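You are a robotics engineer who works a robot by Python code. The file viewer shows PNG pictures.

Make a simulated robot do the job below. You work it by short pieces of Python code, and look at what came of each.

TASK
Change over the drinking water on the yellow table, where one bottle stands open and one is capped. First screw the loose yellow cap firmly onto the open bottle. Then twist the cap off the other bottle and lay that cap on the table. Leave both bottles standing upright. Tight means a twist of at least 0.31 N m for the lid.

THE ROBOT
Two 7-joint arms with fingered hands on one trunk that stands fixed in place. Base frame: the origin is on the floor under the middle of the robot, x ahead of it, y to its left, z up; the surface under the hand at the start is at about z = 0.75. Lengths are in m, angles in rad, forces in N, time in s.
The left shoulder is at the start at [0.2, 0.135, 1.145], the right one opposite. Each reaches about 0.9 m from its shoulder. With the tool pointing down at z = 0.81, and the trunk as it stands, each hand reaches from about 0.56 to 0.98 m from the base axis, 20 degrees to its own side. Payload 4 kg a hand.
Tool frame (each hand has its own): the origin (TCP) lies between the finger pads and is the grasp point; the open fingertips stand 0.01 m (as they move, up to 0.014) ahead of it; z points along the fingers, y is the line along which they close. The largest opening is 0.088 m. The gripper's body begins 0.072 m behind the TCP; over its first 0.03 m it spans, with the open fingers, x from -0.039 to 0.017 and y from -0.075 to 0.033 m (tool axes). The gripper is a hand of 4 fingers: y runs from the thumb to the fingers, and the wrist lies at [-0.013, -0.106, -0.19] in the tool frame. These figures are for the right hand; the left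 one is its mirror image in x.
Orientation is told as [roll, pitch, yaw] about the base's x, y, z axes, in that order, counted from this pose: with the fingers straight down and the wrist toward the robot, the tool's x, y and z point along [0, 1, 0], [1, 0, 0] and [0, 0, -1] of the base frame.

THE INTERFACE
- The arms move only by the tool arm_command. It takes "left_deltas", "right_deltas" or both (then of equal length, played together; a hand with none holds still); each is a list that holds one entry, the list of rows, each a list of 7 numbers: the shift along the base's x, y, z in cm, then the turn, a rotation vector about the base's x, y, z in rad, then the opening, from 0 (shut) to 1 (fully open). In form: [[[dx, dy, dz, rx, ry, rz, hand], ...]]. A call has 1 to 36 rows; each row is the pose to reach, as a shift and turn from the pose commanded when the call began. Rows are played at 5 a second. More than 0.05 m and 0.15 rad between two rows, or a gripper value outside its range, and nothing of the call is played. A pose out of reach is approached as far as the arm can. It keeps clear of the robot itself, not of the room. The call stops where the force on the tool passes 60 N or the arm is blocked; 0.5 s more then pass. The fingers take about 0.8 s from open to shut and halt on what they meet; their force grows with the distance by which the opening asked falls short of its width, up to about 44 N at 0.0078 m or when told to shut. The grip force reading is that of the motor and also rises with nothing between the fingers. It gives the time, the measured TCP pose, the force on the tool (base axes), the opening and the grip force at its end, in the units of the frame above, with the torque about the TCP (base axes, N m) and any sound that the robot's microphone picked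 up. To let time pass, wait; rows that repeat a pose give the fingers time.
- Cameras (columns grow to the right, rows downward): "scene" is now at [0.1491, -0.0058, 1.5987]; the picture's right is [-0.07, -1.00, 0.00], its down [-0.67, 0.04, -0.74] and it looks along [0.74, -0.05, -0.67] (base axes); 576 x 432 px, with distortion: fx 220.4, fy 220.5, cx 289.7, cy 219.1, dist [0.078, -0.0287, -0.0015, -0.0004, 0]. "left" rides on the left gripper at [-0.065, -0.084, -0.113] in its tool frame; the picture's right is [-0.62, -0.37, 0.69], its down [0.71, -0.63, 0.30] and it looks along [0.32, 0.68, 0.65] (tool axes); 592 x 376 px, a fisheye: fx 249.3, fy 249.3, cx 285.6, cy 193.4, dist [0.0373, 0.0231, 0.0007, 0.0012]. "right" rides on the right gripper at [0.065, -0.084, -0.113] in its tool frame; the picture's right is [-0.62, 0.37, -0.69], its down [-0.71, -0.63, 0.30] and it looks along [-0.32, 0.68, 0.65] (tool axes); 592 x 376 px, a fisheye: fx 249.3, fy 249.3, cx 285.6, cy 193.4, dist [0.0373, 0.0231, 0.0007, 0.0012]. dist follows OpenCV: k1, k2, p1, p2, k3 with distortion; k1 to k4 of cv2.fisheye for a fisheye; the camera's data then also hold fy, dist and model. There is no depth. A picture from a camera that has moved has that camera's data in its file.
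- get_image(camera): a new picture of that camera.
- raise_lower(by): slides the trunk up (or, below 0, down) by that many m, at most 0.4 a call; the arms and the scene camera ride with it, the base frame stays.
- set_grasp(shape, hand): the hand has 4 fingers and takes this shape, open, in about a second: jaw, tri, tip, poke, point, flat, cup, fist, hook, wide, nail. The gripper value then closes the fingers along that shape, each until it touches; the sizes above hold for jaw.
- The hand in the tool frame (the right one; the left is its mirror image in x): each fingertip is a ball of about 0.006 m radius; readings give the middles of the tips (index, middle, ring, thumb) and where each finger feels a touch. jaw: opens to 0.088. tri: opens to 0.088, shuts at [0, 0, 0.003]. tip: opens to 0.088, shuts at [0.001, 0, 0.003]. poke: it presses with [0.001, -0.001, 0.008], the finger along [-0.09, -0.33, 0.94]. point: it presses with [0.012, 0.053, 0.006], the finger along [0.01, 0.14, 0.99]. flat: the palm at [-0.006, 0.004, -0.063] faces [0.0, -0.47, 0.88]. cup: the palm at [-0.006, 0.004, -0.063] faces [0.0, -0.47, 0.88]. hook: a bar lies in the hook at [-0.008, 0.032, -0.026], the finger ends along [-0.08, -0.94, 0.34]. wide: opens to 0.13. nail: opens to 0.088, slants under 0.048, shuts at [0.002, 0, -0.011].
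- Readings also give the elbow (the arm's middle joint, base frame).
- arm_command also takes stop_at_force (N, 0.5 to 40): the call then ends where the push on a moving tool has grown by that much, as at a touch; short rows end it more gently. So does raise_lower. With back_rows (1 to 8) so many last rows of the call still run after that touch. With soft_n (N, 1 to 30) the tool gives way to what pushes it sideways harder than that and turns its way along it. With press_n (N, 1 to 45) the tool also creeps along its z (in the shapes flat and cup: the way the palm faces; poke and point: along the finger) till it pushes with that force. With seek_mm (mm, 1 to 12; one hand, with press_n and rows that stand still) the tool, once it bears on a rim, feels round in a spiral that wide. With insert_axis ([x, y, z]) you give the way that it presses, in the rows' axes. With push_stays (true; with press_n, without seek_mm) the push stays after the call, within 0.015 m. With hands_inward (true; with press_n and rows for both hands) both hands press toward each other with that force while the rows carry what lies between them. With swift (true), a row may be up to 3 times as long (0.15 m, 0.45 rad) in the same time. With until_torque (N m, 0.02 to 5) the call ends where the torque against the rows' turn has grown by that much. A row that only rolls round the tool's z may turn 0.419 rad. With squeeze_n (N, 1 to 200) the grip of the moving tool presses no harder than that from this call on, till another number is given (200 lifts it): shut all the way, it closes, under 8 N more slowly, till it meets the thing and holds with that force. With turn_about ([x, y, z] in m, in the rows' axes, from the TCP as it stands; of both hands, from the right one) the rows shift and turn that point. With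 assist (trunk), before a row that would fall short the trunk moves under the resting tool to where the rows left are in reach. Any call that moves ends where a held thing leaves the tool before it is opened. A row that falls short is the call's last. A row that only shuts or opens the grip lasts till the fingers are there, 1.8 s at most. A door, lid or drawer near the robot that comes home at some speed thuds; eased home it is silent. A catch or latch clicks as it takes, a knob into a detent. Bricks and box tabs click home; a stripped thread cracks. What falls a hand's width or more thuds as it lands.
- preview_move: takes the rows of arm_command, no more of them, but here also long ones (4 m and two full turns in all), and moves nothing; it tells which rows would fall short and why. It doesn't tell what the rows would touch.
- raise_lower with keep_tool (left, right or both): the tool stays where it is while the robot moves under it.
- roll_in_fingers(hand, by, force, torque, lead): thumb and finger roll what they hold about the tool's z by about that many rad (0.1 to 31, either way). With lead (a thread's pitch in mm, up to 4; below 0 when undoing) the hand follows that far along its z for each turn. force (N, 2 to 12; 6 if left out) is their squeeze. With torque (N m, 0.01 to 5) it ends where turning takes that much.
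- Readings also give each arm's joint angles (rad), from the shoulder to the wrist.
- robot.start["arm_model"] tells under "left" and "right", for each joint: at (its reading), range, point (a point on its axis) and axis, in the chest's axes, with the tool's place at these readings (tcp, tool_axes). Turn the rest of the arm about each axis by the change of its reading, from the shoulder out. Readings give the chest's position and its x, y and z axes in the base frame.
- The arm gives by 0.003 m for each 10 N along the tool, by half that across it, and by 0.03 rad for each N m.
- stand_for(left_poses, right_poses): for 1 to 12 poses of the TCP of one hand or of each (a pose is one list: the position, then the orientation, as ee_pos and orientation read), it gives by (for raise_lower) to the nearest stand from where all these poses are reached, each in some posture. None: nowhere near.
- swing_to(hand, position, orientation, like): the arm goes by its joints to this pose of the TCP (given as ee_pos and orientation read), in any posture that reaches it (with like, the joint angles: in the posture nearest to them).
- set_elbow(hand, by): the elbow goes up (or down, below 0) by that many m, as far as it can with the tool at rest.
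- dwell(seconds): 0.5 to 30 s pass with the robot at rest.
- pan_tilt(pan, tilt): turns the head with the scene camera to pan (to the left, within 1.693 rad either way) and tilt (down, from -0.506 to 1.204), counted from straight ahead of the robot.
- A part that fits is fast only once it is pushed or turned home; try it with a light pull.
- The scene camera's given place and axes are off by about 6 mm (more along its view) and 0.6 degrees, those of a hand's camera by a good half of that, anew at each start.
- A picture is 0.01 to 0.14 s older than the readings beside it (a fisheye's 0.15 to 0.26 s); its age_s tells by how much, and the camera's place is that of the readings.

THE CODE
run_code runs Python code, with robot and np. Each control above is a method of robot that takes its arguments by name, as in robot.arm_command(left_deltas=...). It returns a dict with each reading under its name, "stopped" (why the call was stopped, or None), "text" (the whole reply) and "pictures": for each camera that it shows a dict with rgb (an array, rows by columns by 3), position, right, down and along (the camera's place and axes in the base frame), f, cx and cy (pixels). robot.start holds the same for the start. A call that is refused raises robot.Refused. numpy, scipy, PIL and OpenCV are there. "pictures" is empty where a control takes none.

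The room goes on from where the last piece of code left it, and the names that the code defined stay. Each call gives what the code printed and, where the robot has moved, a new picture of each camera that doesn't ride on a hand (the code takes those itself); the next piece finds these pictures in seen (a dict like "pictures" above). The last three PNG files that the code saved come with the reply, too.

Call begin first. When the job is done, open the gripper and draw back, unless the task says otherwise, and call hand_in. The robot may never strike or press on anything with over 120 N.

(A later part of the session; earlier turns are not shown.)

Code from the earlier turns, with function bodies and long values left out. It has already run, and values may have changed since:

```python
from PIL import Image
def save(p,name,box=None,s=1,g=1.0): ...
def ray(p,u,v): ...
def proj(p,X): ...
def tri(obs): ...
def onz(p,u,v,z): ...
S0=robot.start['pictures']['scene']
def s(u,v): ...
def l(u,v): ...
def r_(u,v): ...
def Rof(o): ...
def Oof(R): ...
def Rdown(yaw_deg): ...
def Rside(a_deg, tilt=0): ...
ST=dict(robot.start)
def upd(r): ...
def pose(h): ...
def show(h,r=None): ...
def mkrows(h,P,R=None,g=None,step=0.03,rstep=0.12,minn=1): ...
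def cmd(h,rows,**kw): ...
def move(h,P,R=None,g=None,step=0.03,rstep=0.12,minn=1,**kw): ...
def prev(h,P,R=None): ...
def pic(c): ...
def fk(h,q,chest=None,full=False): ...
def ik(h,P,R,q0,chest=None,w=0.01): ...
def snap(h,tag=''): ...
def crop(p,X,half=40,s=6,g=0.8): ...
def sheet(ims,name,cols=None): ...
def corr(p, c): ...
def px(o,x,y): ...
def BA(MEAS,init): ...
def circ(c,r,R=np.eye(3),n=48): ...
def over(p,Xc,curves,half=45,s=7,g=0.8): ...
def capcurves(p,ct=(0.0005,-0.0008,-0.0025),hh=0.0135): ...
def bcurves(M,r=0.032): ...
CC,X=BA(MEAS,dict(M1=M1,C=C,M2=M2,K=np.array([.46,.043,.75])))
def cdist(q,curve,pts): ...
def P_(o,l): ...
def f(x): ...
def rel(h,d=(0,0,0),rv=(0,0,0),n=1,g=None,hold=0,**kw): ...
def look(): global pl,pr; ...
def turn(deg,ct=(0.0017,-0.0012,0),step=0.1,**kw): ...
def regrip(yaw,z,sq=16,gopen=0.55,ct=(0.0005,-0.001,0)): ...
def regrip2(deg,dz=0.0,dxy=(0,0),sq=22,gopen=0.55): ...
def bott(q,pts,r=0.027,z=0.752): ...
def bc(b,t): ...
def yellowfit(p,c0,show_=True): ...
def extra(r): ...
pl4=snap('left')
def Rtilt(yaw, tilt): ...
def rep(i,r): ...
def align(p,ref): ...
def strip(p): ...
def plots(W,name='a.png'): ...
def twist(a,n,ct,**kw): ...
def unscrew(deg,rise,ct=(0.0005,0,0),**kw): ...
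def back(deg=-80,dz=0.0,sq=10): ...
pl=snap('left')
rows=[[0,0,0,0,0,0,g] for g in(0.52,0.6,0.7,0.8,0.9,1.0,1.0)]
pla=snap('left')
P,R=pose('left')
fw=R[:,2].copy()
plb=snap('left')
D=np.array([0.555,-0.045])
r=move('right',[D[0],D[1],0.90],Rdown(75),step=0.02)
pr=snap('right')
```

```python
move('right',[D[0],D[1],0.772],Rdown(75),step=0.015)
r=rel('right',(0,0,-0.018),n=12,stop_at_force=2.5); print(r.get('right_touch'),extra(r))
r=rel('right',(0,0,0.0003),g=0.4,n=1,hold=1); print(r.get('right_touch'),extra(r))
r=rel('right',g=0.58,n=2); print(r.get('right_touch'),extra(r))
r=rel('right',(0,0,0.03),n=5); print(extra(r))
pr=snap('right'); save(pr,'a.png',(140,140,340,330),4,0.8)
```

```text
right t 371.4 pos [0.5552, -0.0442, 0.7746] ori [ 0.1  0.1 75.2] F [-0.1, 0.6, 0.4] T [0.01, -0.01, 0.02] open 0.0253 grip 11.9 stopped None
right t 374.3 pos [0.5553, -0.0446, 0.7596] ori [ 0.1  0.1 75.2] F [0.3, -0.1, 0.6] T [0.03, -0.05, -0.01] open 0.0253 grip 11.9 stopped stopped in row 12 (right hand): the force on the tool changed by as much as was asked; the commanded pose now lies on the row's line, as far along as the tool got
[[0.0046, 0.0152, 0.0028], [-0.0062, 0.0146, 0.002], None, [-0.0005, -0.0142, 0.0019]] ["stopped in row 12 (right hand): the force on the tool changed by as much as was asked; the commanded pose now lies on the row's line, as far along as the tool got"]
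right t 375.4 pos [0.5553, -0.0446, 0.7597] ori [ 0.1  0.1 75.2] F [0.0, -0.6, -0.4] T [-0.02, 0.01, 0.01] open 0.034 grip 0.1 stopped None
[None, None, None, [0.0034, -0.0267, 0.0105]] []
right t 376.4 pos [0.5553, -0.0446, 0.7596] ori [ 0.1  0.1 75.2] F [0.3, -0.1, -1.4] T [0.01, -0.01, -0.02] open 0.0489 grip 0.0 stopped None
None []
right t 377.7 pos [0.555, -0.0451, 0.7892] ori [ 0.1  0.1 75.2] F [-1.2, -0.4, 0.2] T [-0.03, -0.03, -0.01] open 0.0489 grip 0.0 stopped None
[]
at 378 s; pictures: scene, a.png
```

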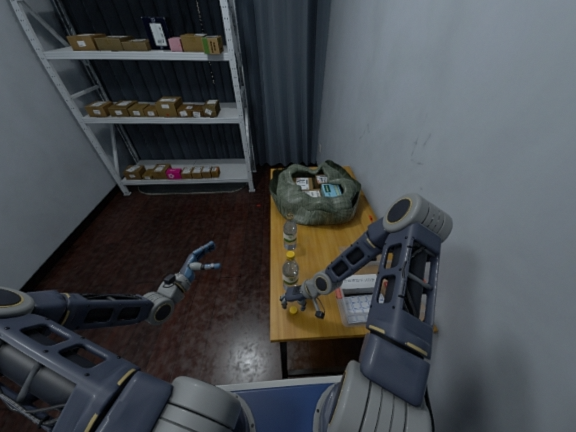

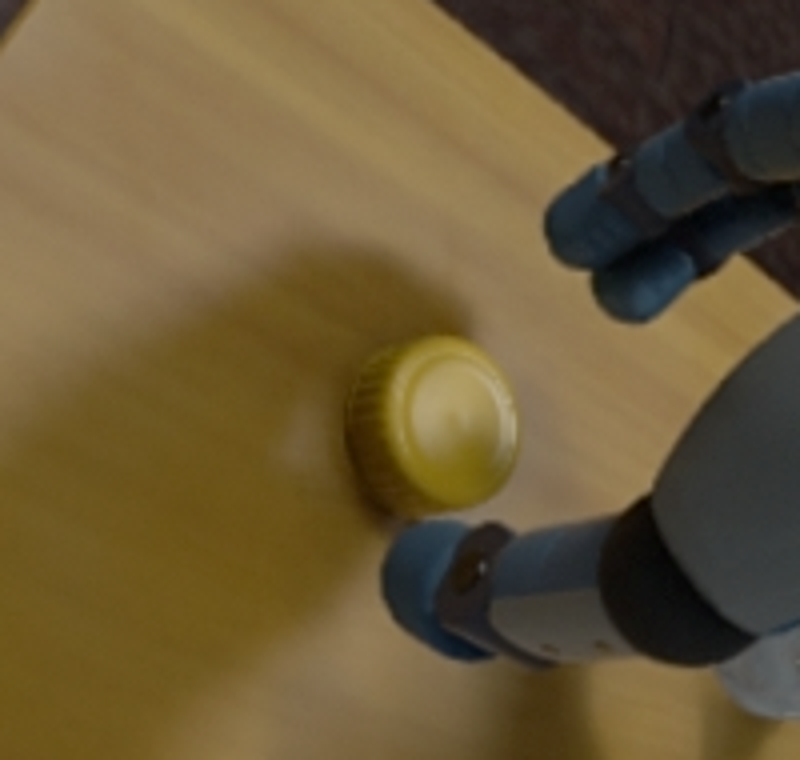

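```python
move('right',[D[0]-0.005,D[1],1.04],Rdown(75),step=0.025)
move('right',[0.54,-0.24,1.12],Rdown(5),g=1.0,step=0.025)
r=upd(robot.dwell(seconds=2)); print(extra(r)); show('left'); show('right')
S1=robot.get_image(camera='scene')['pictures']['scene']; pr=snap('right'); pl=snap('left')
sheet([Image.fromarray((255*(p['rgb']/255.)**0.8).astype(np.uint8)).crop((255,150,445,350)).resize((760,800),Image.BICUBIC) for p in(S0,S1)],'a.png')
save(pr,'b.png',(0,0,400,376),2.5,0.8); save(pl,'c.png',(280,80,592,376),3.5,0.8)
```

```text
right t 380.4 pos [0.5512, -0.0462, 1.0409] ori [ 0.1  0.1 75.2] F [-0.2, -0.3, -0.7] T [-0.04, 0.0, 0.02] open 0.0489 grip 0.0 stopped None
right t 383.0 pos [0.5393, -0.2392, 1.1196] ori [-0.1  0.1  4.6] F [-0.6, 0.6, 1.4] T [-0.03, -0.01, -0.01] open 0.0874 grip 0.0 stopped None
[]
left t 385.0 pos [0.6602, 0.2201, 0.9889] ori [-90.   -0.6  22.6] F [0.4, -0.1, -0.6] T [0.0, -0.01, -0.01] open 0.0822 grip 0.1 stopped None
right t 385.0 pos [0.5393, -0.2389, 1.1193] ori [-0.2  0.1  4.7] F [-0.1, -0.6, 1.2] T [0.03, 0.01, 0.01] open 0.0874 grip 0.1 stopped None
at 385 s; pictures: scene, a.png, b.png, c.png
```

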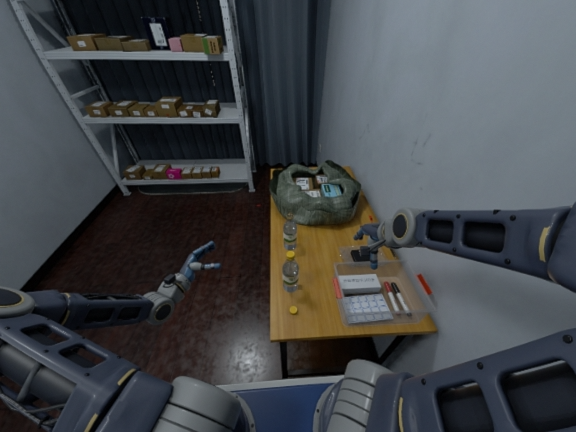

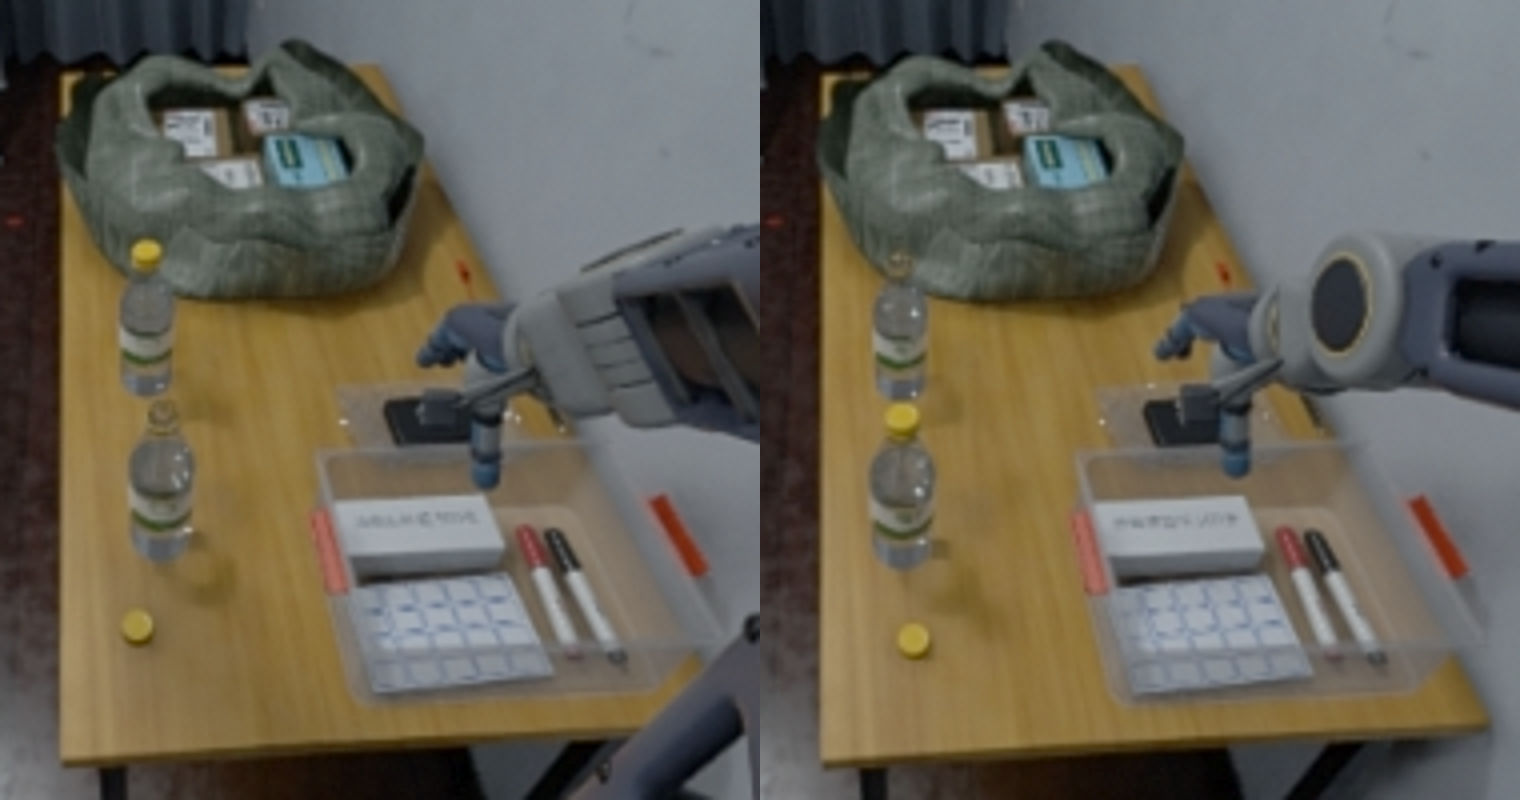

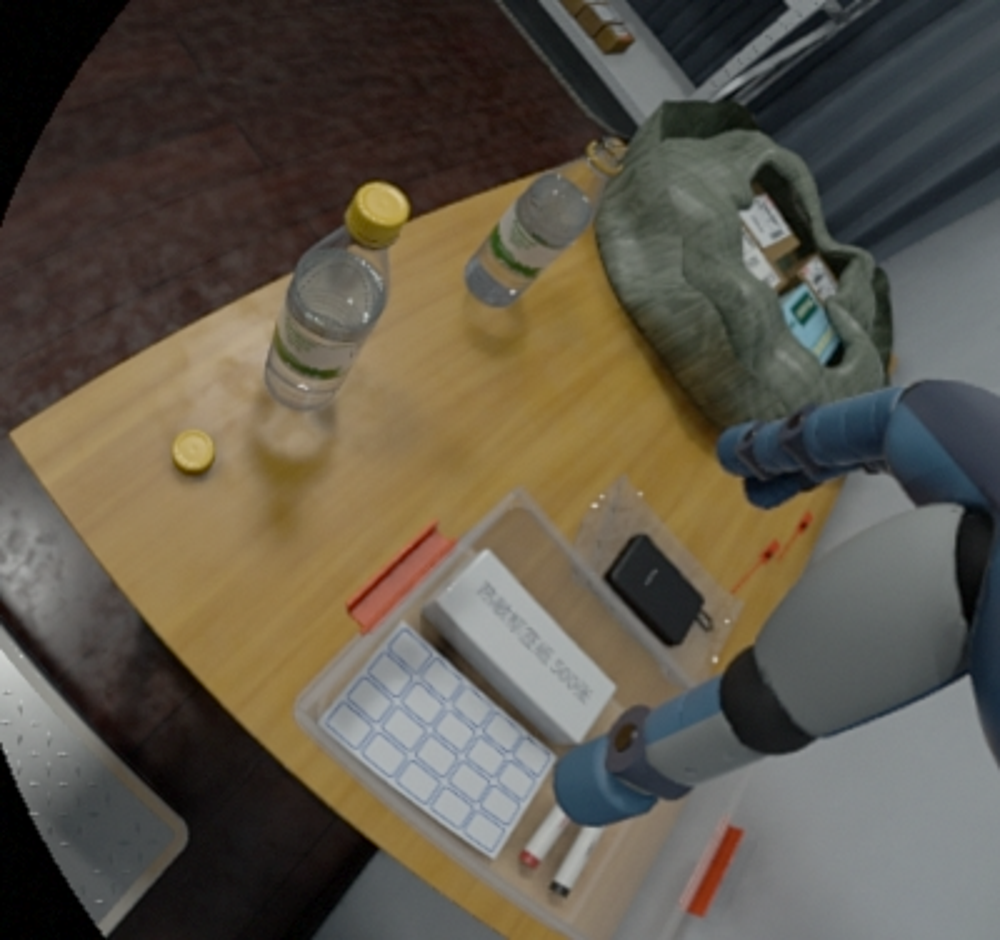

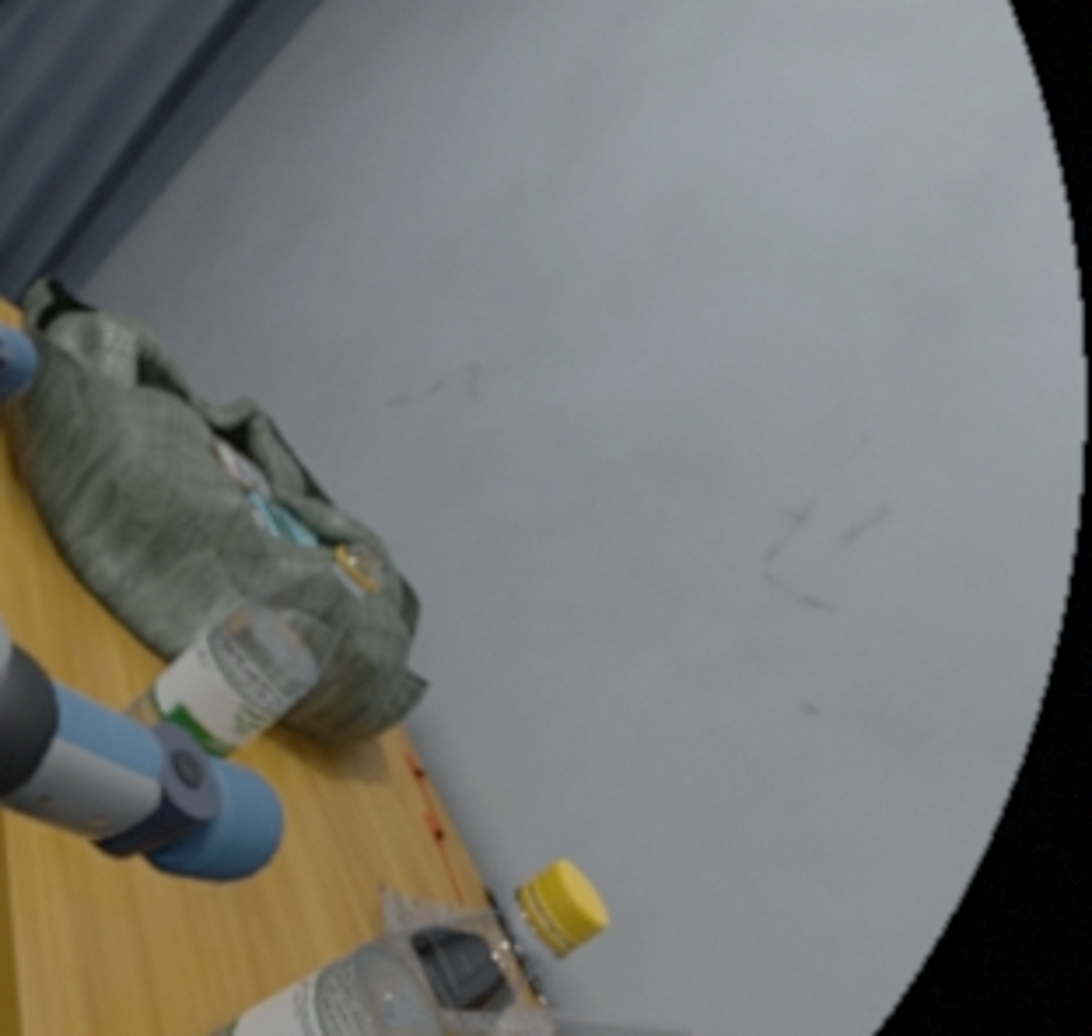

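```python
print(ST['right_elbow'],ST['left_elbow'])
q=corr(pr,CC['right'])
print('capped',onz(q,*px((0,0,2.5),381,204),0.967).round(3),'open',onz(q,*px((0,0,2.5),610,152),0.9625).round(3),'cap',onz(q,*px((0,0,2.5),193,450),0.763).round(3))
```

```text
[0.1655, -0.253, 1.4884] [0.3361, 0.4561, 1.2392]
capped [ 0.66  -0.046  0.967] open [ 0.871 -0.06   0.962] cap [ 0.557 -0.049  0.763]
at 385 s; pictures: none, as the robot has not moved
```

Request:
hand_in()

```text
Handed in.
```

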